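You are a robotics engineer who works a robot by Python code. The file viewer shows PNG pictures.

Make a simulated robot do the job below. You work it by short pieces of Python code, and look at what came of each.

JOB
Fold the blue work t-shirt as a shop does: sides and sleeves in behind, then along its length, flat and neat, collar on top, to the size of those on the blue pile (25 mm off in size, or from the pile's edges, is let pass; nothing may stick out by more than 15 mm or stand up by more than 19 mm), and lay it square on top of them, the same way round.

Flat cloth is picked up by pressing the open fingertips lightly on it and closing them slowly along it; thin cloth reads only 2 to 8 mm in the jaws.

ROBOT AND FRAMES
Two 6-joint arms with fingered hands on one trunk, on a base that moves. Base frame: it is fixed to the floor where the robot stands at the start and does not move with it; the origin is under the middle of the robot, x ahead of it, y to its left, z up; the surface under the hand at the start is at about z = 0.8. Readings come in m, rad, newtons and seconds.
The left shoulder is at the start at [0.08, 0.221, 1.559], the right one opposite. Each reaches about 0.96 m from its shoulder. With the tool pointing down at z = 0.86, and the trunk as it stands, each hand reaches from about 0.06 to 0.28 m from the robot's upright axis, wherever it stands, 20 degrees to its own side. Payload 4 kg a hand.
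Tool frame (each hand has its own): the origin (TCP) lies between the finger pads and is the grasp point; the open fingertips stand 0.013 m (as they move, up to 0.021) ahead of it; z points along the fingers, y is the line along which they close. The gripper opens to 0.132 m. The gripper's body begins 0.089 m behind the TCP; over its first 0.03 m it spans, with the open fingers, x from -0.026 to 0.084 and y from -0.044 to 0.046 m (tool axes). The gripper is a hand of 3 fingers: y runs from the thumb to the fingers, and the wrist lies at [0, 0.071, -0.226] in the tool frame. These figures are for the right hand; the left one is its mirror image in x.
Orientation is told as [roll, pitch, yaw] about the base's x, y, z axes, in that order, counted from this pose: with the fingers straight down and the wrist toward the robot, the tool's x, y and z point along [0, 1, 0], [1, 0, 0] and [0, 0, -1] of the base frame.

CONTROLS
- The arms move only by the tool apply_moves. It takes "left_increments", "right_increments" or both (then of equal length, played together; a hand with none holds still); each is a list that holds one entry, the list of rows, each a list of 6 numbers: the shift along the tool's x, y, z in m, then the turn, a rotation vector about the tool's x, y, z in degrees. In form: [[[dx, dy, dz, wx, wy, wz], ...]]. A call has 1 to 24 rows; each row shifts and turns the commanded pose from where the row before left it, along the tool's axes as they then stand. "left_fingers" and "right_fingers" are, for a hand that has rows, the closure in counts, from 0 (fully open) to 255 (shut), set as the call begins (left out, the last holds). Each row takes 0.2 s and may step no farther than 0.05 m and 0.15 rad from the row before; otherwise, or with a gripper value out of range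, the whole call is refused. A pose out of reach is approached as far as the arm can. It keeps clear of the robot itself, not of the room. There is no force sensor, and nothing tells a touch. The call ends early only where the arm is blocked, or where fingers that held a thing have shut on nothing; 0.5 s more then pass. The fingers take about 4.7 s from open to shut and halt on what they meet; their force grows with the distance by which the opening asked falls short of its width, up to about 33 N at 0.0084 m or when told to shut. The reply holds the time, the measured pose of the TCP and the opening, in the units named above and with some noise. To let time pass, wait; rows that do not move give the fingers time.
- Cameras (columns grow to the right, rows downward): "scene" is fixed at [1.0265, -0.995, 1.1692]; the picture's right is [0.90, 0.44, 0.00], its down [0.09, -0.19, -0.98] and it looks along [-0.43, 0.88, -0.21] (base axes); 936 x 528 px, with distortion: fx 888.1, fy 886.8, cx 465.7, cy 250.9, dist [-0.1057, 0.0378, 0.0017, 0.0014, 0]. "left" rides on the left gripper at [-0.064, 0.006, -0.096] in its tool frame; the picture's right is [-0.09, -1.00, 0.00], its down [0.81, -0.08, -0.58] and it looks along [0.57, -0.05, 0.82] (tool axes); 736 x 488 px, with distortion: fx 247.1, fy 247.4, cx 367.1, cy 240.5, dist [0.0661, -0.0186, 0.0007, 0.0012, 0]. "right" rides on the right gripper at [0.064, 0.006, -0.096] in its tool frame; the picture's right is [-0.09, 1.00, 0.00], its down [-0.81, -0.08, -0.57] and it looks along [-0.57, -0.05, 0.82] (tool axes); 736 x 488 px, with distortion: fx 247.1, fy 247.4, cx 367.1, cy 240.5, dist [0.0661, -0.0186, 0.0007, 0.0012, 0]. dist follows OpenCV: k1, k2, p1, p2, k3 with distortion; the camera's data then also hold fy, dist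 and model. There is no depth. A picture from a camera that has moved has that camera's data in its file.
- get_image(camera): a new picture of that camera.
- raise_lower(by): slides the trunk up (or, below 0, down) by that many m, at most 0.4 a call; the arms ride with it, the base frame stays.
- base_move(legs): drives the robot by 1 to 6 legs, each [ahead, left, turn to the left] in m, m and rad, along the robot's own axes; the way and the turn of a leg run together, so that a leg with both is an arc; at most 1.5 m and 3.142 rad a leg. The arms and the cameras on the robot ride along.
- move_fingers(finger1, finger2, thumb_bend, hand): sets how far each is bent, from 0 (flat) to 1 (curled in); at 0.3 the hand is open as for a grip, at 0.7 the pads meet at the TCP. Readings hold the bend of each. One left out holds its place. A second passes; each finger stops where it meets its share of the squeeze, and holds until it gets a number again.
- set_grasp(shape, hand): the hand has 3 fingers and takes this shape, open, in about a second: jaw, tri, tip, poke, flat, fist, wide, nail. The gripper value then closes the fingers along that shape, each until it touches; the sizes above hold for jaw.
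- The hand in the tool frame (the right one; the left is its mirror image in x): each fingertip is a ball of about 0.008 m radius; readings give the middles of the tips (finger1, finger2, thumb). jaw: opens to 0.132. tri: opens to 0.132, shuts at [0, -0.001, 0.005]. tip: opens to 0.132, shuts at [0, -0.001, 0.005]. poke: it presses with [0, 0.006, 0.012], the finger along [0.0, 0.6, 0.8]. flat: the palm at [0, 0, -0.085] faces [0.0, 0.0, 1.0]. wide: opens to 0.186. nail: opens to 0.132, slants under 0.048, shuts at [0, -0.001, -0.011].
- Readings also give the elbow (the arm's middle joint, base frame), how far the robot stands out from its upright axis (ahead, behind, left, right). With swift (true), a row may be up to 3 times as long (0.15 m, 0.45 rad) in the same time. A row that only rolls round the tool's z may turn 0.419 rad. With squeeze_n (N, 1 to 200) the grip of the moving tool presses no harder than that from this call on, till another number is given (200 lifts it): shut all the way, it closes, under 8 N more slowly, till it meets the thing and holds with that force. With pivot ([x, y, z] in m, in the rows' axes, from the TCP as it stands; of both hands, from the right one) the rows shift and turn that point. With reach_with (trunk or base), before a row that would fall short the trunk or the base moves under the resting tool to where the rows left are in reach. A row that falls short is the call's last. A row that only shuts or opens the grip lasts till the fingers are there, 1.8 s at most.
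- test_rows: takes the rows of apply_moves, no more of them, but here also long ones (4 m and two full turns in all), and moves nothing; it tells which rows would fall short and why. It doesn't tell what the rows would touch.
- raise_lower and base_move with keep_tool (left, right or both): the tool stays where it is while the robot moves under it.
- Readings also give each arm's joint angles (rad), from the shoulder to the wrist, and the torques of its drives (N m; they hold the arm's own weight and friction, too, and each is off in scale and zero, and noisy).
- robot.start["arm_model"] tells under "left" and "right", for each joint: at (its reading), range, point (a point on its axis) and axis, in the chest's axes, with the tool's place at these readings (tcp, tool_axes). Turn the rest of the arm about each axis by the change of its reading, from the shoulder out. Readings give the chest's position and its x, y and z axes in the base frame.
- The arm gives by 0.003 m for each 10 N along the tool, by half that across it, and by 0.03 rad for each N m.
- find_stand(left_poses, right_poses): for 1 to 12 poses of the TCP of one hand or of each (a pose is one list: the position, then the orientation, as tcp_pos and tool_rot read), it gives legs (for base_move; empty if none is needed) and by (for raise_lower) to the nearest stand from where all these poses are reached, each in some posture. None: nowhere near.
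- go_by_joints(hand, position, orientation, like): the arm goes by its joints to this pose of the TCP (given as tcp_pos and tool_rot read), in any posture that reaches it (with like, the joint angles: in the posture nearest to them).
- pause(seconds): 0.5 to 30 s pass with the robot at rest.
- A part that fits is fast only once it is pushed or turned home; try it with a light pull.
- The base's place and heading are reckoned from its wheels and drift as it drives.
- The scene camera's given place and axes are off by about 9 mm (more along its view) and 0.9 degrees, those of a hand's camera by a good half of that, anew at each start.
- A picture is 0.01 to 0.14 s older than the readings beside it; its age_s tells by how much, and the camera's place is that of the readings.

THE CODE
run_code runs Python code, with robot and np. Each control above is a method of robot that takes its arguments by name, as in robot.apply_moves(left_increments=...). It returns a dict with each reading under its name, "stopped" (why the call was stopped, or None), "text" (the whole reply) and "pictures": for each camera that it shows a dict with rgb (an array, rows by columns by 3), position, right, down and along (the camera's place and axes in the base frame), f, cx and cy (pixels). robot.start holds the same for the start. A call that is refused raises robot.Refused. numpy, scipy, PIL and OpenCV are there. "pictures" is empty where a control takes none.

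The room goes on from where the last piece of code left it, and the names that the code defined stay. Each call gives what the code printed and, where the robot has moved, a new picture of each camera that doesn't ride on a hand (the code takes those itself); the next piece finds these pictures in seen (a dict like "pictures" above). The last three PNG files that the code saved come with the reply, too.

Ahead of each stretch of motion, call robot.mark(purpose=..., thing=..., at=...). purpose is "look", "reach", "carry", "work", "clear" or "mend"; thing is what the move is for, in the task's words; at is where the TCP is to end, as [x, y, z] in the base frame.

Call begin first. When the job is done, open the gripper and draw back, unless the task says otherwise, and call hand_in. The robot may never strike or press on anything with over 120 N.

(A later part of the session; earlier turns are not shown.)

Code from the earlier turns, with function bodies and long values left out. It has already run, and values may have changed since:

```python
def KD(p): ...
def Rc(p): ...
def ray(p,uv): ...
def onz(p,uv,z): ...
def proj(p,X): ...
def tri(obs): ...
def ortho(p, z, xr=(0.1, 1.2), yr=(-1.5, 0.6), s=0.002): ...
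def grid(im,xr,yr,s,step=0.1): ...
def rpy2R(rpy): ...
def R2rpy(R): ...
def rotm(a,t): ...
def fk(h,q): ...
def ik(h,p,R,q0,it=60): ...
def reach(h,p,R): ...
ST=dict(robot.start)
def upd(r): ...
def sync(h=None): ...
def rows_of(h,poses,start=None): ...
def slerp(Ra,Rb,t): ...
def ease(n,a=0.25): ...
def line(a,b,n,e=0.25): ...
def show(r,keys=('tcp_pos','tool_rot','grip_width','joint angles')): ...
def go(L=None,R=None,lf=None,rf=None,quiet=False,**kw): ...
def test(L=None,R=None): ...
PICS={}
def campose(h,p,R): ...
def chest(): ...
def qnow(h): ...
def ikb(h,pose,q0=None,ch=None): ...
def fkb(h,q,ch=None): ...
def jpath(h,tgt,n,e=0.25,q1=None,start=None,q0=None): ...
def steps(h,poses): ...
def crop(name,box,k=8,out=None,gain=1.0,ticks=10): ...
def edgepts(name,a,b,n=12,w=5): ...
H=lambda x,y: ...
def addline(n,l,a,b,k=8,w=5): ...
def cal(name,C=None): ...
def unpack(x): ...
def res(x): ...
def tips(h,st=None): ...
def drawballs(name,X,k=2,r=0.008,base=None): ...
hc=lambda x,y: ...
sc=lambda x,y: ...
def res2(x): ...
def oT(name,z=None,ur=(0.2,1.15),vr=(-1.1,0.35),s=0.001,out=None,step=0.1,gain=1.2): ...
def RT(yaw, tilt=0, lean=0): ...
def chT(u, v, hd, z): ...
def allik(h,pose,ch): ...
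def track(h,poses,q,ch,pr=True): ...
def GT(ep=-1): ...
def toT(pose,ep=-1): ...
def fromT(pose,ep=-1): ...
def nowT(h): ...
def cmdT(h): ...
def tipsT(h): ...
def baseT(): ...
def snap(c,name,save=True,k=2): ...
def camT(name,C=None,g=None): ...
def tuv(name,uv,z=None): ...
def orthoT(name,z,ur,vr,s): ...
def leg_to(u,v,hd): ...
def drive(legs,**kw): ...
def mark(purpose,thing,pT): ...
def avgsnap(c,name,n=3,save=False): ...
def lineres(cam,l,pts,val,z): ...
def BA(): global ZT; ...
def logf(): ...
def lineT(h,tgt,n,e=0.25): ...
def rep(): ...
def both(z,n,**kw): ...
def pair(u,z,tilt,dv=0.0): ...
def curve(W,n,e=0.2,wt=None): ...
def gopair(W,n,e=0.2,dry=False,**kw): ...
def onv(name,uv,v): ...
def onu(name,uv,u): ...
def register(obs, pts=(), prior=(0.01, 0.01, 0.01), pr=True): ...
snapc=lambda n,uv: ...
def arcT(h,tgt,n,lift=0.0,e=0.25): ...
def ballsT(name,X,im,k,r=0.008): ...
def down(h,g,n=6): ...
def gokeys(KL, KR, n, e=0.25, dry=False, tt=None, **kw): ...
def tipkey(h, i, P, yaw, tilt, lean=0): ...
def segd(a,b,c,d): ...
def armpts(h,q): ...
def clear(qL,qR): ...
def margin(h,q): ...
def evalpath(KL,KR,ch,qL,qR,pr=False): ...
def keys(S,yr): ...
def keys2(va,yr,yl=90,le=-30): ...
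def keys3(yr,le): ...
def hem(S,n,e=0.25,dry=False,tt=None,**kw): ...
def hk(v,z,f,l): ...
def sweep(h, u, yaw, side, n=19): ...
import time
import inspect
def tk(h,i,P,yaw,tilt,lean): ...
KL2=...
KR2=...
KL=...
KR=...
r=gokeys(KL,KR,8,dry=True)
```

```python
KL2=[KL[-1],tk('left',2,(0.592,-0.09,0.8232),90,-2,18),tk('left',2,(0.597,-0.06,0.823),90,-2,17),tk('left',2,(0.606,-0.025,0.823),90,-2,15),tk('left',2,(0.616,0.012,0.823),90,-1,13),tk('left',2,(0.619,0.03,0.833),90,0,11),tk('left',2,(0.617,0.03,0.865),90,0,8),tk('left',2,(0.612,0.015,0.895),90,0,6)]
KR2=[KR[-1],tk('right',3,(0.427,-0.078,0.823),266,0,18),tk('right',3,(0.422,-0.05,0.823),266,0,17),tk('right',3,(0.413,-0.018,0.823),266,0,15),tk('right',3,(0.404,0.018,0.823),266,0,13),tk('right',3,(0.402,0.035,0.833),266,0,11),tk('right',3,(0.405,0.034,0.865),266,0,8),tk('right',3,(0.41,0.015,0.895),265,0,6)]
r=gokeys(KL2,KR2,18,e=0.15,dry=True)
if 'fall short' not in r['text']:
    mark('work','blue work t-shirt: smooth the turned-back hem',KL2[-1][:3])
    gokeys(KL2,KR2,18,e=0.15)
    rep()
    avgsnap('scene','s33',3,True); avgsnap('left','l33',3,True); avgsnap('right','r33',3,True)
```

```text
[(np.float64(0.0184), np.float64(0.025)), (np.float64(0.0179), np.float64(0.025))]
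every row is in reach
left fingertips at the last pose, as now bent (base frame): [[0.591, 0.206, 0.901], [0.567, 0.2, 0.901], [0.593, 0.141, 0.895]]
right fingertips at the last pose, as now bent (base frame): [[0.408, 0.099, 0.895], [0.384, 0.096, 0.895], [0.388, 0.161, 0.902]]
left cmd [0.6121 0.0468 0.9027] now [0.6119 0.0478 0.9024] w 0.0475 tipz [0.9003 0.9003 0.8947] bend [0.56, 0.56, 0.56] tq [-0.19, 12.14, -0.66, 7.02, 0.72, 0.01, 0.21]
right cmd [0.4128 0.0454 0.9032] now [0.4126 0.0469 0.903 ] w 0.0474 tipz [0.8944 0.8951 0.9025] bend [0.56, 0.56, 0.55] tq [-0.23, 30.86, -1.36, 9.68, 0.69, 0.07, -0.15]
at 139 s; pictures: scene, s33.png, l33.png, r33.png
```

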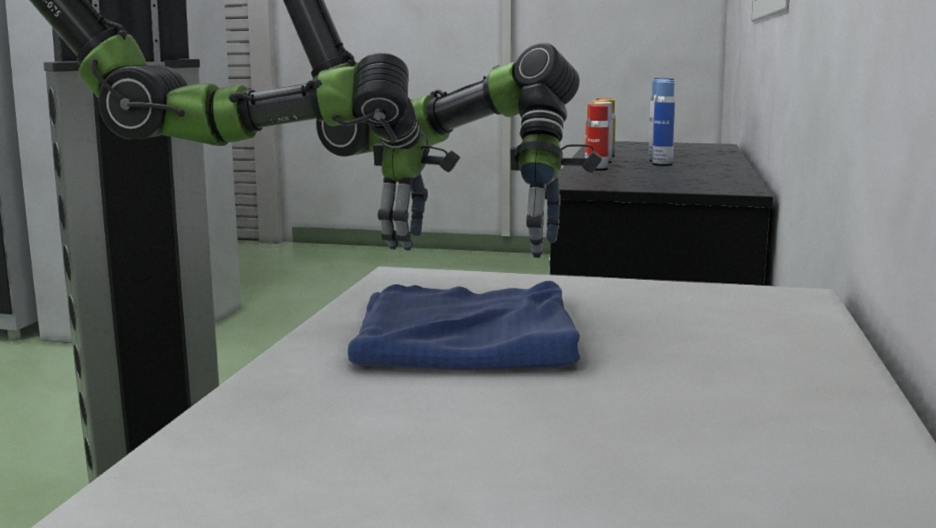

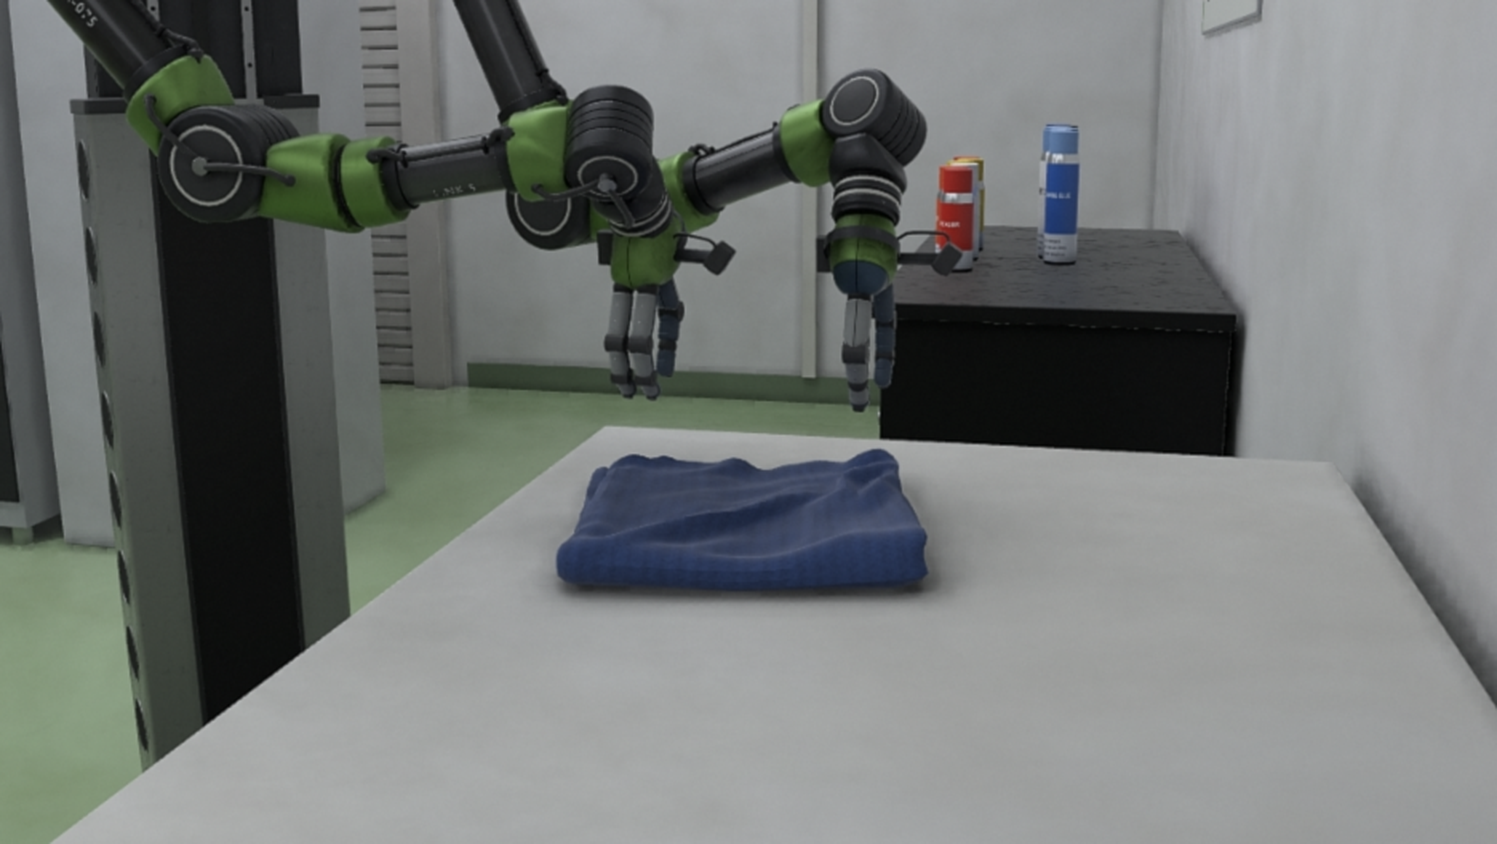

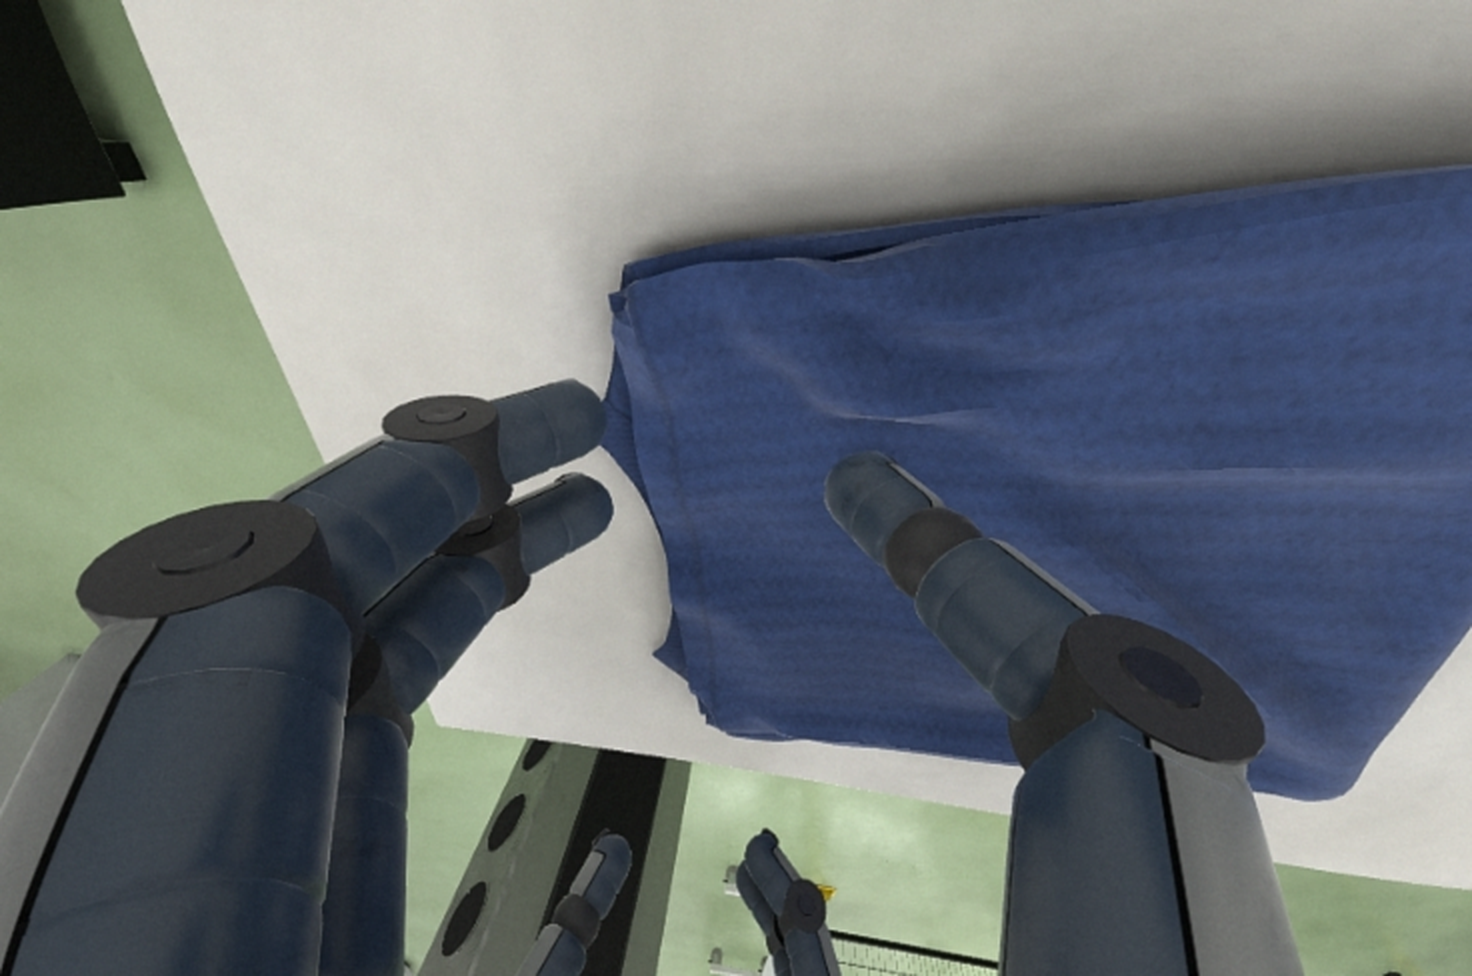

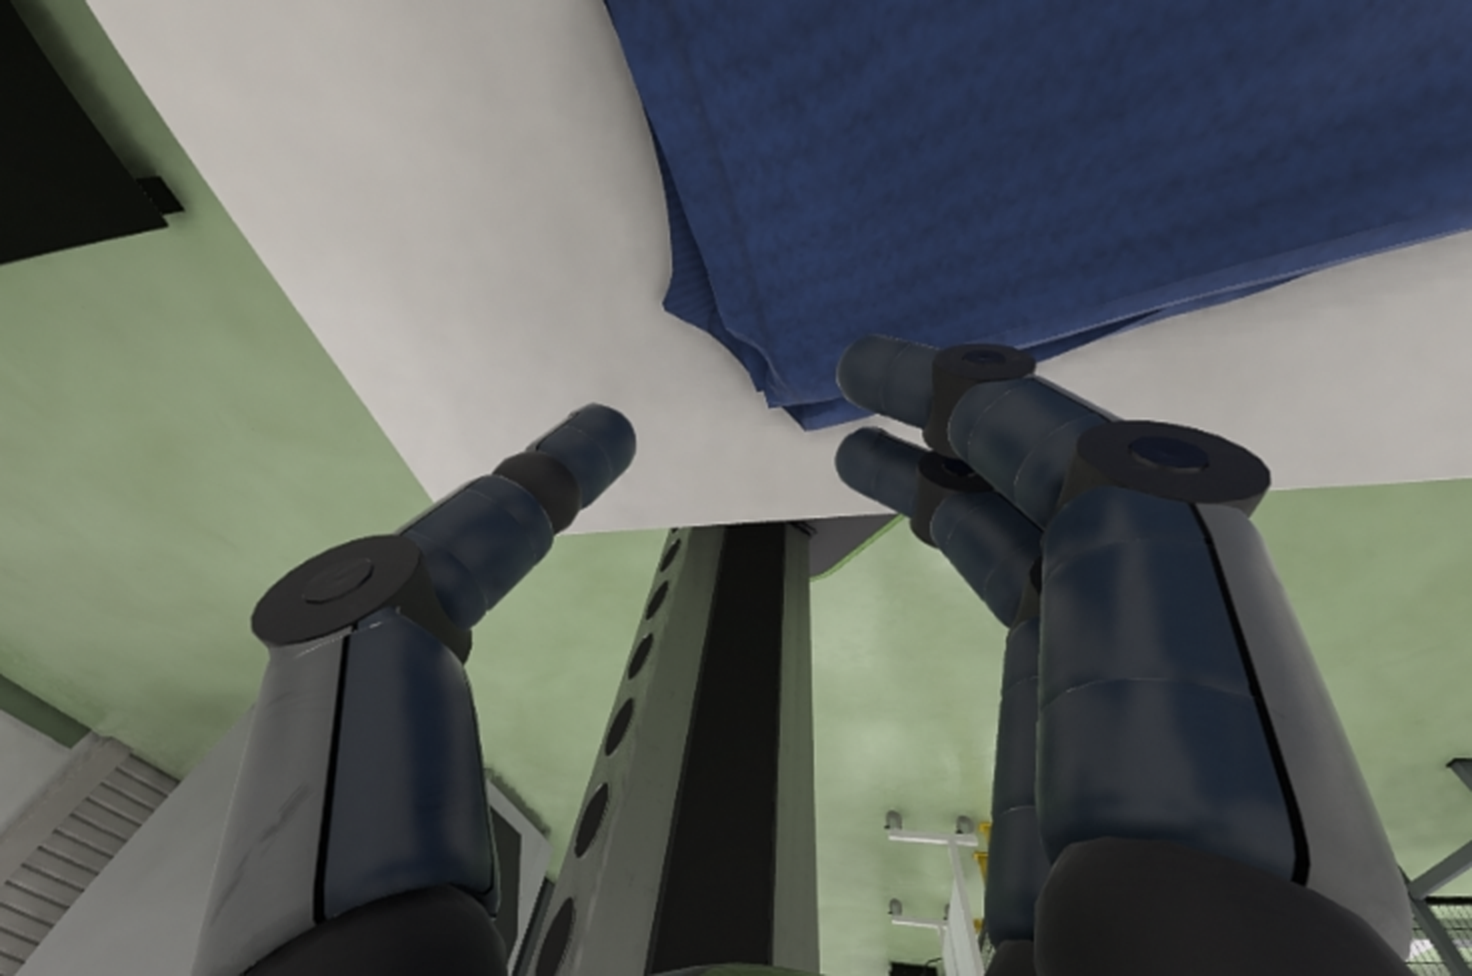

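```python
oT('l33',0.817,(0.28,0.78),(-0.36,0.26),0.0005,out='o1.png',step=0.05,gain=1.6)
oT('r33',0.817,(0.28,0.78),(-0.36,0.26),0.0005,out='o2.png',step=0.05,gain=1.6)
crop('s33',(335,265,595,385),6,out='c1.png',gain=2.0)
print('collar tips',tuv('r33',[H(665,305)],0.807),tuv('l33',[H(655,652)],0.807))
print('shoulder near',tuv('r33',[H(806,430)],0.81),'far',tuv('l33',[H(626,266)],0.815))
print('hem corners',tuv('r33',[H(770,405)],0.82),tuv('l33',[H(632,285)],0.83))
print('fold corners',tuv('s33',[(350,358),(578,361)],0.812))
```

```text
collar tips [[0.417  0.0854 0.807 ]] [[0.4248 0.0836 0.807 ]]
shoulder near [[0.357  0.0369 0.81  ]] far [[0.6346 0.0913 0.815 ]]
hem corners [[0.3762 0.0495 0.82  ]] [[0.6325 0.0852 0.83  ]]
fold corners [[ 0.4244 -0.2478  0.812 ]
 [ 0.6911 -0.2017  0.812 ]]
at 139 s; pictures: o1.png, o2.png, c1.png
```

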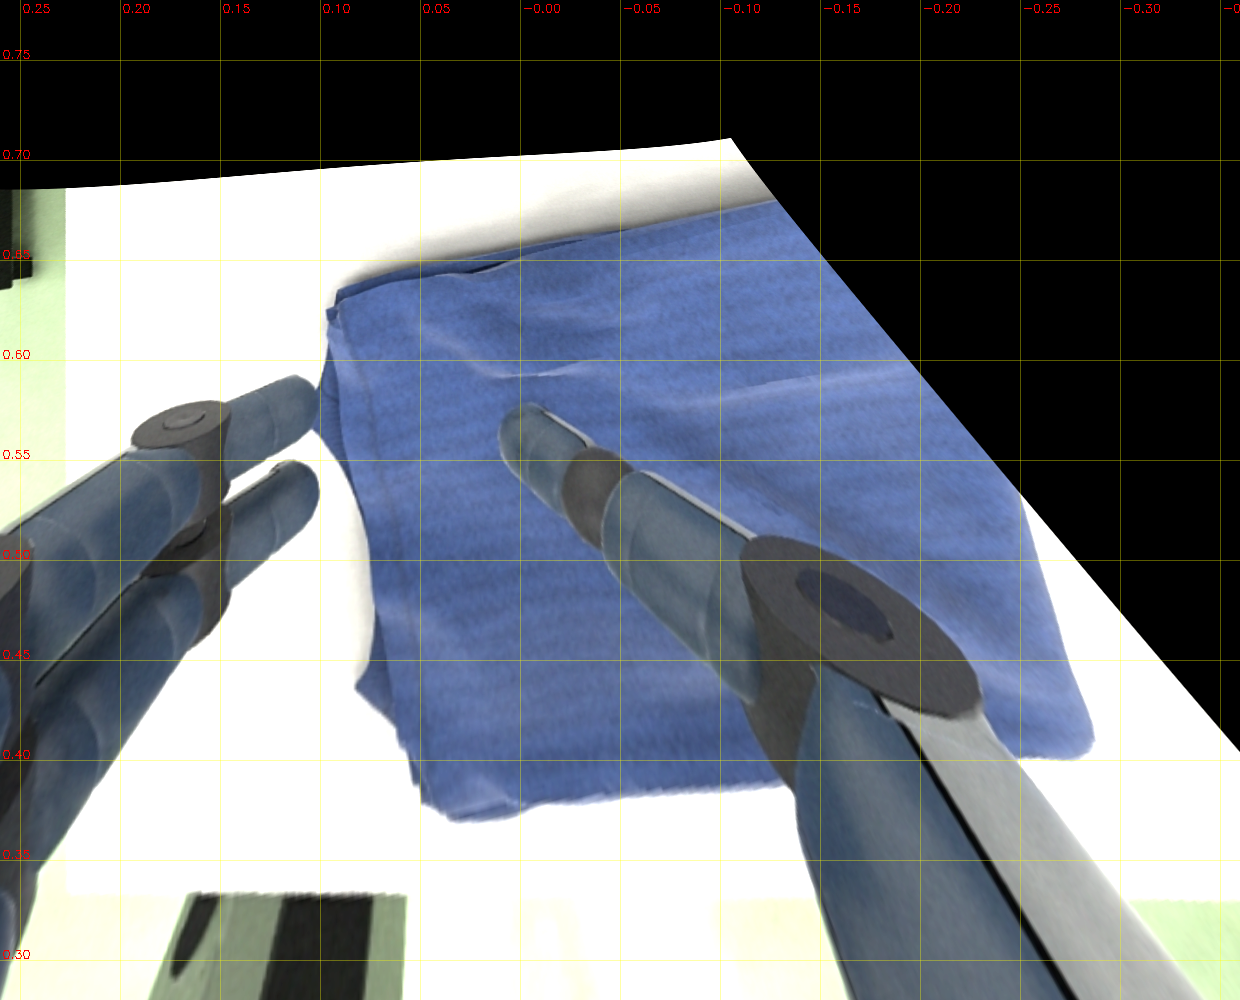

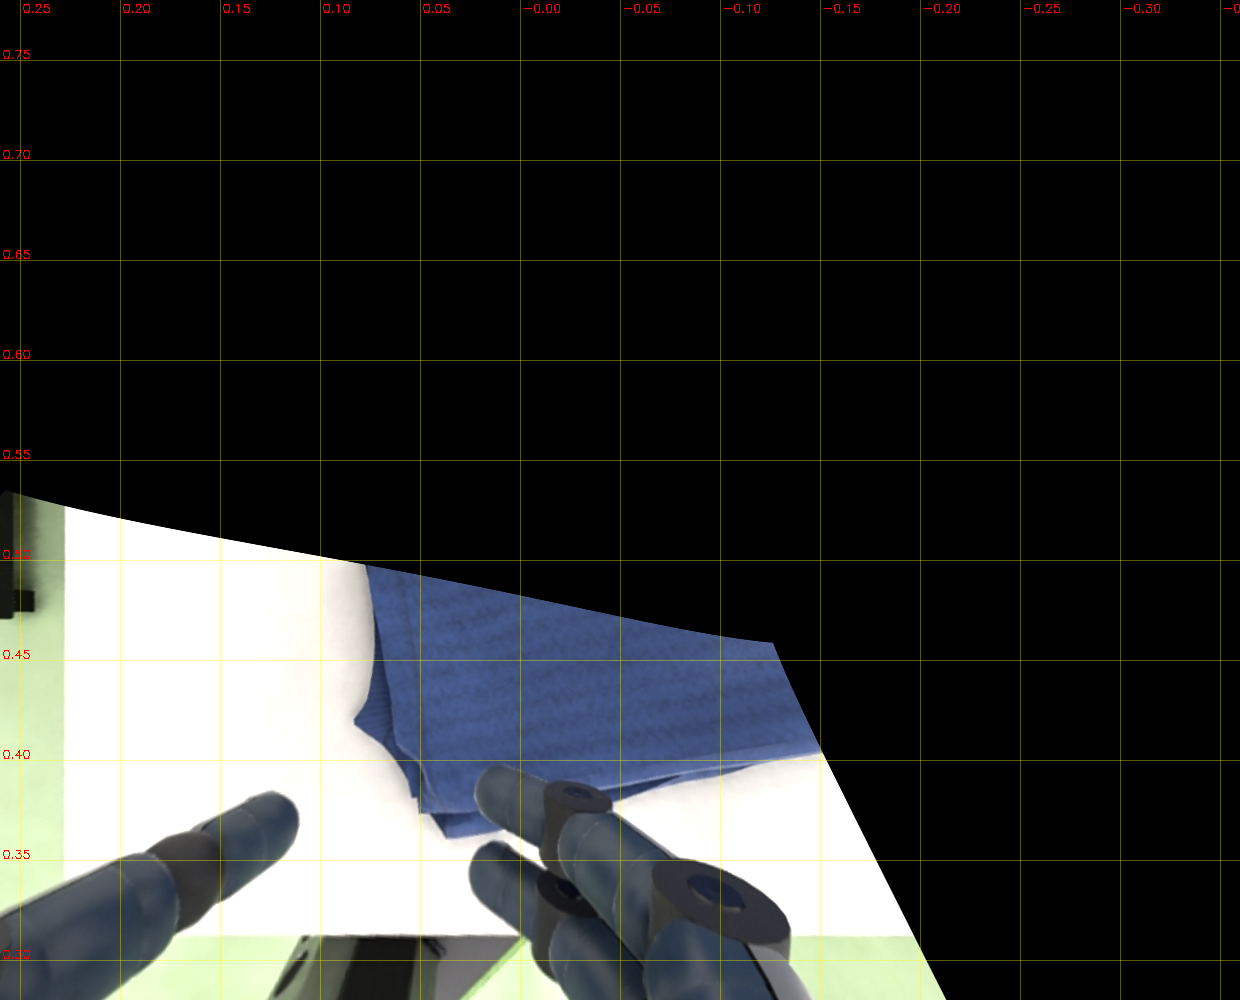

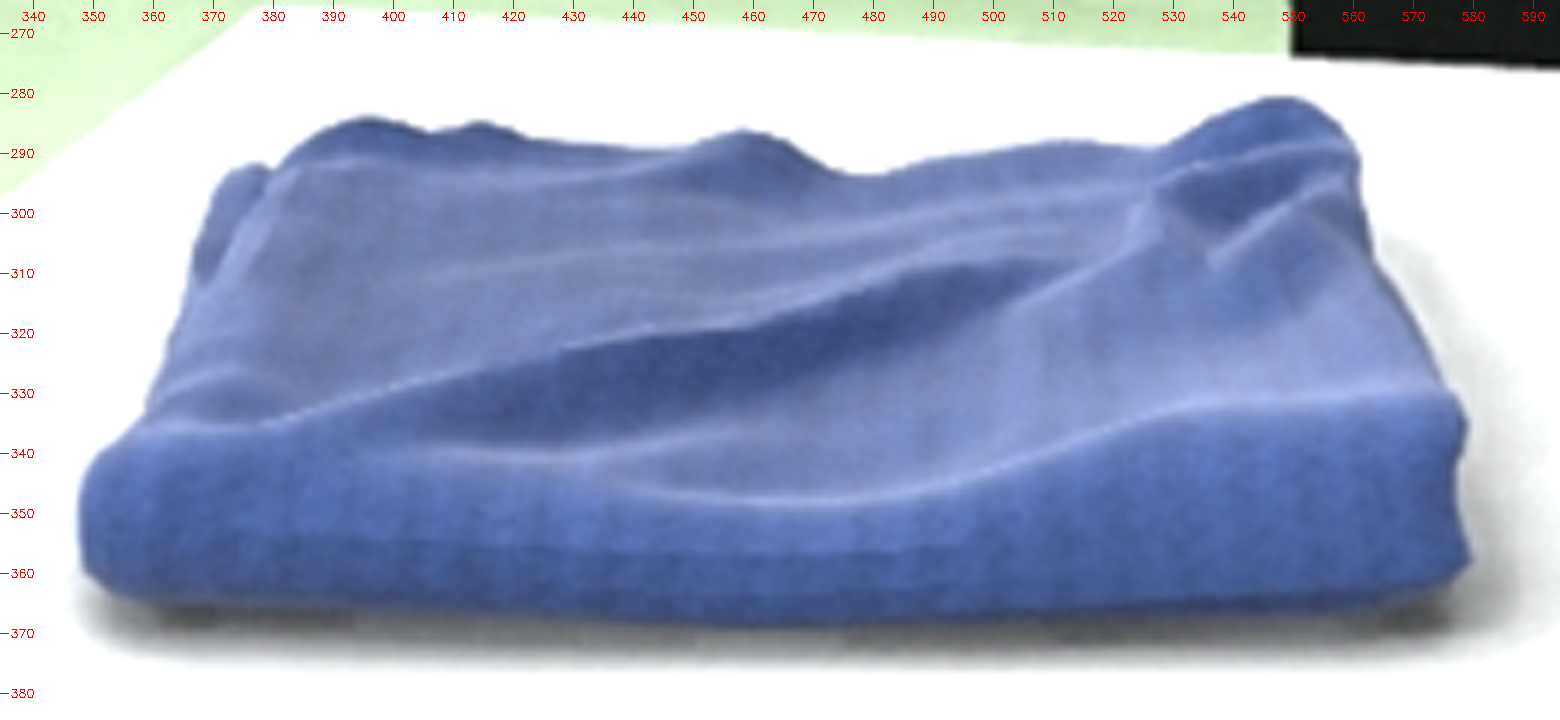

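```python
print('cabinet top corners',tuv('s33',[(544,190),(773,197),(738,144),(585,142)],0.80))
print('locker floor',tuv('s33',[(240,308),(216,322),(70,341),(40,339),(240,243),(292,242),(548,254)],0.0))
print('fold heights',onv('s33',(570,331),-0.19),onv('s33',(362,336),-0.245),onv('s33',(465,348),-0.225),onv('s33',(548,281),0.085),onv('s33',(396,284),0.05),onv('s33',(459,286),0.065))
print(robot.start['arm_model']['right'])
print(qnow('left'),qnow('right'))
print(RT(90,0,-90)); print(RT(180,90,0))
print(list(PICS.keys()))
```

```text
cabinet top corners [[0.4638 1.1628 0.8   ]
 [1.0608 1.1727 0.8   ]
 [1.0701 2.534  0.8   ]
 [0.4547 2.4697 0.8   ]]
locker floor [[-1.1305  2.4426  0.    ]
 [-1.1346  2.2164  0.    ]
 [-1.6165  1.8323  0.    ]
 [-1.7629  1.8253 -0.    ]
 [-1.8003  3.7716  0.    ]
 [-1.4866  3.8635  0.    ]
 [ 0.1306  3.8495  0.    ]]
fold heights [ 0.6796 -0.19    0.8446] [ 0.4395 -0.245   0.8398] [ 0.56   -0.225   0.8268] [0.6171 0.085  0.8317] [0.3905 0.05   0.824 ] [0.485  0.065  0.8221]
{'at': [-0.00017, 0.67492, 0.0, 0.6545, -0.00017, -2.02493, 0.0], 'range': [[-1.8675, 1.8675], [-1.15192, 2.16421], [0.0, 0.0], [0.03491, 2.56563], [-2.86234, 2.86234], [-2.00713, 2.00713], [-3.00197, 3.00197]], 'point': [[0.0738, -0.22, 0.1041], [0.0741, -0.22, 0.0005], [0.1448, -0.2201, -0.087], [0.3391, -0.2202, -0.2676], [0.4365, -0.2202, -0.3302], [0.6625, -0.2202, -0.385], [0.6179, -0.2202, -0.4389]], 'axis': [[0.0038, -0.0005, -1.0], [0.0001, -1.0, 0.0005], [0.0, 0.0, 0.0], [0.0001, -1.0, 0.0005], [0.9719, 0.0, -0.2355], [0.0001, -1.0, 0.0007], [-0.6379, -0.0006, -0.7701]], 'slides': [False, False, False, False, False, False, False], 'tcp': [0.5933, -0.2203, -0.611], 'tool_axes': [[-0.0002, 1.0, -0.0006], [1.0, 0.0002, 0.0064], [0.0064, -0.0006, -1.0]]}
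[ 0.511  0.325  1.592  0.574 -1.71   1.974] [-0.853  0.578  1.148  0.792 -1.569  1.799]
[[-1.  0.  0.]
 [ 0.  0. -1.]
 [-0. -1. -0.]]
[[-0. -0.  1.]
 [-1.  0.  0.]
 [-0. -1. -0.]]
['left0', 'right0', 'scene0', 'r1', 'r2', 'l1', 's1', 'r3', 'l3', 'r4', 'r5', 'l5', 'r6', 'l6', 'r7', 'l7', 'r8', 'l8', 'r9', 'l9', 's9', 'r10', 'l10', 's10', 'r11', 'l11', 'r12', 'l12', 'r13', 'l13', 's13', 'r14', 'l14', 's14', 'r15', 'l15', 'r16', 'l16', 's16', 'r17', 'l17', 'r18', 'l18', 's18', 'r19', 'l19', 's19', 'l20', 's20', 'l21', 's21', 'r21', 'r22', 'l22', 'r23', 'l23', 's23', 'r24', 'l24', 'r25', 'l25', 'r26', 'l26', 's26', 's27', 's28', 'r28', 'l28', 's29', 'r29', 'l29', 's30', 'r30', 'l30', 's31', 'l31', 'r31', 's32', 'l32', 'r32', 's33', 'l33', 'r33']
at 139 s; pictures: none, as the robot has not moved
```

```python
from scipy.spatial.transform import Rotation as Rot
def Rz(d): return Rot.from_euler('z',d,degrees=True).as_matrix()
def RH(hd,yaw,tilt,lean=0): return Rz(hd)@RT(yaw,tilt,lean)
print(inspect.getdoc(ikb))
ch=chT(0.5,0.84,-90,1.3)
print(ch)
pose=fromT((np.array([0.40,0.256,0.806]),RH(-90,187,90)))
print(ikb('right',pose,np.array([0,0.5,1.2,0,-0.5,2.8]),ch))
pose=fromT((np.array([0.60,0.256,0.806]),RH(-90,173,90)))
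print(ikb('left',pose,np.array([0,0.5,1.2,0,-0.5,2.8]),ch))
print(ST.keys() if hasattr(ST,'keys') else type(ST))
```

```text
None
(array([0.498, 0.832, 1.3  ]), array([[ 0.,  1.,  0.],
       [-1.,  0., -0.],
       [-0.,  0.,  1.]]))
(array([-0.0055, -0.3098,  1.3912, -0.2541,  1.213 ,  3.002 ]), np.float64(0.08614916833287885))
(array([-1.1404,  0.5717,  0.2073, -2.3015, -1.8798,  3.002 ]), np.float64(0.730773108371342))
dict_keys(['stopped', 'text', 'time_s', 'left_tcp_pos', 'left_tool_rot', 'left_grip_width', 'left_shape', 'left_bend', 'left_fingertips', 'left_joint angles', 'left_joint torques', 'left_elbow', 'right_tcp_pos', 'right_tool_rot', 'right_grip_width', 'right_shape', 'right_bend', 'right_fingertips', 'right_joint angles', 'right_joint torques', 'right_elbow', 'trunk travel left (down, up)', 'robot x, y, heading', 'stands out', 'chest position', 'chest axes', 'pictures', 'arm_model', "right joints allow a turn about the tool's z of", "left joints allow a turn about the tool's z of"])
at 139 s; pictures: none, as the robot has not moved
```

```python
rng=np.random.default_rng(0)
def allik(h,poseT,ch,N=24):
    pose=fromT(poseT); out=[]
    for k in range(N):
        q0=np.array([rng.uniform(-.8,.8),rng.uniform(-.3,1),rng.uniform(.6,2.2),rng.uniform(-2.6,2.6),rng.uniform(-1.8,1.8),rng.uniform(-2.8,2.8)])
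        q,e=ikb(h,pose,q0,ch)
        if e<2e-3 and not any(np.abs(q-o).max()<0.05 for o in out): out.append(q)
    return out
t=time.time()
for (u,v,hd,zc) in [(0.5,0.84,-90,1.3),(0.25,0.80,-65,1.3),(0.05,0.68,-45,1.3),(-0.1,0.5,-20,1.3)]:
    ch=chT(u,v,hd,zc); print('base',u,v,hd,zc)
    for h,uu in (('left',0.60),('right',0.40)):
        for q in allik(h,(np.array([uu,0.256,0.806]),RH(-90,180,90)),ch): print('  ',h,q.round(2))
print(time.time()-t)
```

```text
base 0.5 0.84 -90 1.3
   left [-0.97 -0.1   1.2   0.79  1.6   2.17]
   left [-0.97 -0.1   1.2  -2.35 -1.6  -0.97]
   right [-0.04 -0.3   1.38 -0.14  1.2  -2.98]
base 0.25 0.8 -65 1.3
   left [-0.45 -0.26  1.34  0.19  1.2   2.93]
   right [-0.76 -0.28  1.36 -2.45 -1.49 -0.82]
   right [-0.76 -0.28  1.36  0.69  1.49  2.32]
base 0.05 0.68 -45 1.3
   left [ 0.08 -0.11  1.21  2.64 -1.32  0.6 ]
   left [ 0.08 -0.11  1.21 -0.5   1.32 -2.55]
   right [-1.04  0.06  1.02 -2.19 -1.9  -1.21]
   right [-1.04  0.06  1.02  0.95  1.9   1.94]
base -0.1 0.5 -20 1.3
   left [ 0.15  0.43  0.48  2.35 -1.72  0.82]
   left [ 0.15  0.43  0.48 -0.79  1.72 -2.32]
1.3476595878601074
at 139 s; pictures: none, as the robot has not moved
```

```python
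def allik(h,poseT,ch,N=30):
    out=[]
    for k in range(N):
        q0=np.array([rng.uniform(-.8,.8),rng.uniform(-.3,1),rng.uniform(.6,2.2),rng.uniform(-2.6,2.6),rng.uniform(-1.8,1.8),rng.uniform(-2.8,2.8)])
        q,e=ikb(h,poseT,q0,ch)
        if e<2e-3 and not any(np.abs(q-o).max()<0.05 for o in out): out.append(q)
    return out
b=baseT(); print(b)
ch=chT(-0.077,0.120,-44.8,ST['chest position'][2])
for h in ('left','right'): print(h,[q.round(2) for q in allik(h,cmdT(h),ch)],qnow(h))
for (u,v,hd,zc) in [(0.5,0.84,-90,1.3),(0.25,0.80,-65,1.3),(0.05,0.68,-45,1.3),(-0.1,0.5,-20,1.3)]:
    ch=chT(u,v,hd,zc); print('base',u,v,hd,zc)
    for h,uu in (('left',0.60),('right',0.40)):
        for q in allik(h,(np.array([uu,0.256,0.806]),RH(-90,180,90)),ch): print('  ',h,q.round(2))
print('pile')
for (u,v,hd,zc) in [(0.12,-1.1,0,1.26),(0.12,-1.1,-10,1.26),(0.16,-1.05,-15,1.26)]:
    ch=chT(u,v,hd,zc); print('base',u,v,hd,zc)
    for h,vv in (('left',-1.158),('right',-1.358)):
        for q in allik(h,(np.array([0.845,vv,0.885]),RT(180,-10)),ch): print('  ',h,q.round(2))
```

```text
[-0.0771  0.1203 -0.7818]
left [array([ 0.53,  0.32,  1.58,  0.58, -1.71,  1.97]), array([ 0.53,  0.32,  1.58, -2.57,  1.71, -1.18])] [ 0.511  0.325  1.592  0.574 -1.71   1.974]
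right [array([-0.86,  0.59,  1.13, -2.35,  1.56, -1.34]), array([-0.86,  0.59,  1.12,  0.79, -1.56,  1.8 ])] [-0.853  0.578  1.148  0.792 -1.569  1.799]
base 0.5 0.84 -90 1.3
   left [-0.41 -0.07  1.17  0.33  1.23  2.75]
   left [-0.41 -0.07  1.17 -2.81 -1.23 -0.39]
   right [-0.42 -0.07  1.16  0.34  1.23  2.75]
   right [-0.42 -0.07  1.16 -2.8  -1.23 -0.39]
base 0.25 0.8 -65 1.3
   left [-0.1   0.09  0.98 -0.27  1.23 -2.83]
   right [-0.7   0.07  1.01 -2.37 -1.58 -0.93]
   right [-0.7   0.07  1.01  0.77  1.58  2.22]
base 0.05 0.68 -45 1.3
   left [ 0.07  0.55  0.25 -0.62  1.66 -2.57]
   left [ 0.07  0.55  0.25  2.52 -1.65  0.57]
   left [ 0.07  0.59  0.17  2.52 -1.69  0.55]
base -0.1 0.5 -20 1.3
pile
base 0.12 -1.1 0 1.26
   left [-0.43  0.96  0.83 -0.21 -1.32 -2.71]
base 0.12 -1.1 -10 1.26
   left [-0.25  0.81  1.13 -0.21 -1.46 -2.74]
base 0.16 -1.05 -15 1.26
   left [-0.26  0.71  1.31 -0.25 -1.57 -2.68]
at 139 s; pictures: none, as the robot has not moved
```

```python
def RG(h,hd,beta,alpha):
    s=1 if h=='right' else -1
    return Rz(hd)@(RT(180,beta,0)@RT(180,0,0).T)@RT(180,0,s*alpha)
LIM=np.array([[-1.8675,1.8675],[-1.152,2.164],[0.035,2.566],[-2.862,2.862],[-2.007,2.007],[-3.002,3.002]])
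def pick(h,poseT,ch):
    s=[q for q in allik(h,poseT,ch,14) if q[4]<0]
    return s[0] if s else None
def show(q): return 'none' if q is None else ' '.join('%5.2f'%x for x in q)
for al in (30,40,50):
    print('alpha',al)
    ch=chT(0.5,0.84,-90,1.35)
    print(' grip',show(pick('right',(np.array([0.40,0.256,0.806]),RG('right',-90,90,al)),ch)))
    for (u,v,hd,zc) in [(0.05,-1.258,0,1.3),(0.16,-1.06,0,1.3)]:
        ch=chT(u,v,hd,zc); print(' base',u,v,hd,zc)
        for (uu,zz,be) in [(0.54,1.15,70),(0.54,1.15,45),(0.62,1.06,45),(0.72,0.97,25),(0.845,0.885,0),(0.845,0.885,-15),(0.845,0.885,-30)]:
            print('   ',uu,zz,be,'L',show(pick('left',(np.array([uu,-1.158,zz]),RG('left',0,be,al)),ch)),'| R',show(pick('right',(np.array([uu,-1.358,zz]),RG('right',0,be,al)),ch)))
```

```text
alpha 30
 grip -0.03  0.06  0.83  2.77 -1.45  0.38
 base 0.05 -1.258 0 1.3
    0.54 1.15 70 L none | R none
    0.54 1.15 45 L none | R none
    0.62 1.06 45 L none | R none
    0.72 0.97 25 L none | R none
    0.845 0.885 0 L none | R none
    0.845 0.885 -15 L none | R none
    0.845 0.885 -30 L none | R none
 base 0.16 -1.06 0 1.3
    0.54 1.15 70 L none | R none
    0.54 1.15 45 L none | R none
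    0.62 1.06 45 L -0.83 -0.06  2.44 -0.56 -0.92 -2.41 | R  0.78 -0.09  2.47  1.26 -1.32  2.80
    0.72 0.97 25 L -0.55  0.15  2.08 -0.15 -1.01 -2.51 | R  0.52  0.14  2.10  0.90 -1.34  2.94
    0.845 0.885 0 L -0.37  0.57  1.33  0.15 -1.07 -2.59 | R none
    0.845 0.885 -15 L -0.34  0.73  1.08  0.23 -1.22 -2.56 | R none
    0.845 0.885 -30 L -0.31  0.95  0.65  0.32 -1.27 -2.57 | R none
alpha 40
 grip  0.07  0.15  0.72  2.58 -1.57  0.56
 base 0.05 -1.258 0 1.3
    0.54 1.15 70 L none | R none
    0.54 1.15 45 L none | R none
    0.62 1.06 45 L none | R none
    0.72 0.97 25 L none | R none
    0.845 0.885 0 L none | R none
    0.845 0.885 -15 L none | R none
    0.845 0.885 -30 L none | R none
 base 0.16 -1.06 0 1.3
    0.54 1.15 70 L none | R  1.11 -0.15  2.52  1.93 -1.35  2.59
    0.54 1.15 45 L none | R none
    0.62 1.06 45 L -0.70 -0.12  2.45 -0.28 -0.74 -2.47 | R  0.82 -0.03  2.36  1.44 -1.38  2.81
    0.72 0.97 25 L -0.47  0.11  2.07  0.08 -0.87 -2.56 | R  0.58  0.17  1.99  1.09 -1.36  2.92
    0.845 0.885 0 L -0.31  0.52  1.34  0.33 -0.98 -2.62 | R none
    0.845 0.885 -15 L -0.29  0.67  1.13  0.38 -1.15 -2.55 | R none
    0.845 0.885 -30 L -0.27  0.85  0.79  0.44 -1.24 -2.52 | R none
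alpha 50
 grip  0.14  0.28  0.51  2.42 -1.73  0.66
 base 0.05 -1.258 0 1.3
    0.54 1.15 70 L  0.21 -0.16  2.49  1.49 -0.81  2.51 | R  0.20 -0.16  2.49  1.48 -0.80  2.51
    0.54 1.15 45 L  0.21  0.04  2.56  0.96 -1.13 -3.00 | R  0.20  0.04  2.57  0.95 -1.12 -2.99
    0.62 1.06 45 L  0.16  0.03  2.22  1.10 -0.91  2.95 | R  0.15  0.03  2.22  1.09 -0.91  2.95
    0.72 0.97 25 L none | R none
    0.845 0.885 0 L none | R none
    0.845 0.885 -15 L none | R none
    0.845 0.885 -30 L none | R none
 base 0.16 -1.06 0 1.3
    0.54 1.15 70 L none | R  1.07 -0.07  2.41  2.03 -1.40  2.64
    0.54 1.15 45 L none | R none
    0.62 1.06 45 L -0.57 -0.16  2.42  0.11 -0.59 -2.65 | R  0.84  0.02  2.23  1.59 -1.43  2.82
    0.72 0.97 25 L -0.39  0.08  2.03  0.36 -0.75 -2.67 | R  0.62  0.20  1.87  1.26 -1.38  2.91
    0.845 0.885 0 L -0.27  0.49  1.32  0.54 -0.88 -2.68 | R  0.44  0.60  1.13  0.98 -1.32  2.99
    0.845 0.885 -15 L -0.25  0.61  1.15  0.54 -1.06 -2.55 | R none
    0.845 0.885 -30 L -0.23  0.76  0.89  0.57 -1.19 -2.48 | R none
at 139 s; pictures: none, as the robot has not moved
```

```python
AM=robot.start['arm_model']
def fk2(h,q):
    m=AM[h]; idx=[0,1,3,4,5,6]; R=np.eye(3); t=np.zeros(3); pts=[]
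    for k,i in enumerate(idx):
        a=np.array(m['axis'][i]); a=a/np.linalg.norm(a); p=np.array(m['point'][i])
        pts.append(R@p+t)
        Ri=Rot.from_rotvec(a*(q[k]-m['at'][i])).as_matrix()
        t=R@(p-Ri@p)+t; R=R@Ri
    return R@np.array(m['tcp'])+t, R@np.array(m['tool_axes']).T, pts
def ik2(h,pose,q0,ch,it=40):
    p=ch[1].T@(pose[0]-ch[0]); Rt=ch[1].T@pose[1]; q=np.array(q0,float)
    for k in range(it):
        x,R,_=fk2(h,q); e=np.r_[p-x,0.25*Rot.from_matrix(Rt@R.T).as_rotvec()]
        if np.linalg.norm(e)<1e-4: break
        J=np.zeros((6,6))
        for j in range(6):
            d=q.copy(); d[j]+=1e-4; x2,R2,_=fk2(h,d)
            J[:,j]=np.r_[x2-x,0.25*Rot.from_matrix(R2@R.T).as_rotvec()]/1e-4
        dq=J.T@np.linalg.solve(J@J.T+1e-5*np.eye(6),e); s=min(1,0.4/np.abs(dq).max()); q=q+s*dq
        q[2]=max(q[2],0.03)
    return q,np.linalg.norm(e)
ch=chT(-0.077,0.120,-44.8,ST['chest position'][2])
print(ik2('right',cmdT('right'),qnow('right'),ch),ik2('left',cmdT('left'),qnow('left'),ch))
def RG(h,hd,beta,alpha,tw=0):
    s=1 if h=='right' else -1
    return Rz(hd)@(RT(180,beta,0)@RT(180,0,0).T)@Rz(s*tw)@RT(180,0,s*alpha)
def flag(q,e): 
    return show(q)+(' !' if (e>1e-3 or (q<LIM[:,0]+0.03).any() or (q>LIM[:,1]-0.03).any()) else '  ')
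path=[(0.55,1.16,60),(0.56,1.12,50),(0.62,1.06,42),(0.72,0.97,25),(0.80,0.91,8),(0.845,0.885,0),(0.845,0.885,-12)]
for al,tw in ((30,20),(40,18),(50,15)):
  for (u,v,hd,zc) in [(0.05,-1.258,0,1.3),(0.05,-1.258,0,1.36)]:
    ch=chT(u,v,hd,zc); print('alpha',al,'tw',tw,'base',u,v,hd,zc); q=np.array([0.2,-0.1,2.4,1.2,-0.9,2.6])
    for (uu,zz,be) in path:
        q,e=ik2('right',(np.array([uu,-1.358,zz]),RG('right',0,be,al,tw)),q,ch); print('   ',uu,zz,be,flag(q,e),round(e,3))
```

```text
(array([-0.8647,  0.5866,  1.125 ,  0.7925, -1.5556,  1.7979]), np.float64(9.13405053774756e-05)) (array([ 0.5278,  0.3248,  1.5807,  0.5762, -1.7139,  1.9663]), np.float64(4.037376438376194e-08))
alpha 30 tw 20 base 0.05 -1.258 0 1.3
    0.55 1.16 60  0.03  0.09  2.67  0.71 -1.19  2.89 ! 0.0
    0.56 1.12 50  0.03  0.11  2.59  0.68 -1.28  2.96 ! 0.0
    0.62 1.06 42  0.02  0.16  2.33  0.69 -1.23  2.92   0.0
    0.72 0.97 25  0.02  0.39  1.79  0.68 -1.22  2.91   0.0
    0.8 0.91 8  0.01  0.71  1.14  0.68 -1.19  2.89   0.0
    0.845 0.885 0  0.01  1.09  0.34  0.78 -0.99  2.68   0.0
    0.845 0.885 -12  0.01  1.07  0.43  0.63 -1.18  2.92 ! 0.04
alpha 30 tw 20 base 0.05 -1.258 0 1.36
    0.55 1.16 60  0.03 -0.11  2.60  0.81 -1.00  2.68 ! 0.0
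    0.56 1.12 50  0.03 -0.07  2.52  0.75 -1.10  2.79   0.0
    0.62 1.06 42  0.02  0.04  2.25  0.74 -1.08  2.78   0.0
    0.72 0.97 25  0.02  0.32  1.70  0.72 -1.10  2.80   0.0
    0.8 0.91 8  0.01  0.69  1.00  0.73 -1.07  2.77   0.0
    0.845 0.885 0  0.01  1.08  0.20  0.83 -0.87  2.57 ! 0.03
    0.845 0.885 -12  0.01  1.11  0.20  0.69 -1.01  2.80 ! 0.064
alpha 40 tw 18 base 0.05 -1.258 0 1.3
    0.55 1.16 60  0.15  0.11  2.59  0.97 -1.20  2.90 ! 0.0
    0.56 1.12 50  0.13  0.12  2.51  0.92 -1.27  2.98 ! 0.0
    0.62 1.06 42  0.11  0.18  2.25  0.90 -1.23  2.93   0.0
    0.72 0.97 25  0.08  0.41  1.71  0.87 -1.22  2.92   0.0
    0.8 0.91 8  0.06  0.73  1.03  0.86 -1.18  2.88   0.0
    0.845 0.885 0  0.05  1.02  0.43  0.89 -1.05  2.75 ! 0.014
    0.845 0.885 -12  0.05  1.04  0.43  0.76 -1.19  2.96 ! 0.047
alpha 40 tw 18 base 0.05 -1.258 0 1.36
    0.55 1.16 60  0.15 -0.06  2.52  1.06 -1.07  2.68   0.0
    0.56 1.12 50  0.13 -0.03  2.44  0.99 -1.14  2.78   0.0
    0.62 1.06 42  0.11  0.07  2.17  0.97 -1.12  2.76   0.0
    0.72 0.97 25  0.08  0.35  1.61  0.92 -1.12  2.78   0.0
    0.8 0.91 8  0.06  0.73  0.86  0.92 -1.07  2.73   0.0
    0.845 0.885 0  0.05  1.13  0.06  1.01 -0.88  2.51 ! 0.037
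    0.845 0.885 -12  0.05  1.15  0.06  0.84 -0.99  2.77 ! 0.069
alpha 50 tw 15 base 0.05 -1.258 0 1.3
    0.55 1.16 60  0.22  0.12  2.50  1.19 -1.18  2.90   0.0
    0.56 1.12 50  0.21  0.12  2.42  1.13 -1.24  2.98 ! 0.0
    0.62 1.06 42  0.17  0.19  2.16  1.11 -1.21  2.93   0.0
    0.72 0.97 25  0.12  0.41  1.62  1.05 -1.19  2.91   0.0
    0.8 0.91 8  0.10  0.75  0.93  1.03 -1.15  2.86   0.0
    0.845 0.885 0  0.09  1.13  0.13  1.13 -0.99  2.61 ! 0.028
    0.845 0.885 -12  0.09  1.15  0.13  0.97 -1.07  2.86 ! 0.054
alpha 50 tw 15 base 0.05 -1.258 0 1.36
    0.55 1.16 60  0.22 -0.03  2.43  1.29 -1.11  2.67   0.0
    0.56 1.12 50  0.21 -0.01  2.34  1.21 -1.16  2.78   0.0
    0.62 1.06 42  0.17  0.09  2.07  1.17 -1.13  2.75   0.0
    0.72 0.97 25  0.12  0.37  1.50  1.11 -1.12  2.76   0.0
    0.8 0.91 8  0.10  0.78  0.70  1.12 -1.05  2.66   0.0
    0.845 0.885 0  0.09  1.11  0.03  1.17 -0.91  2.50 ! 0.046
    0.845 0.885 -12  0.09  1.13  0.03  0.99 -0.99  2.78 ! 0.072
at 139 s; pictures: none, as the robot has not moved
```

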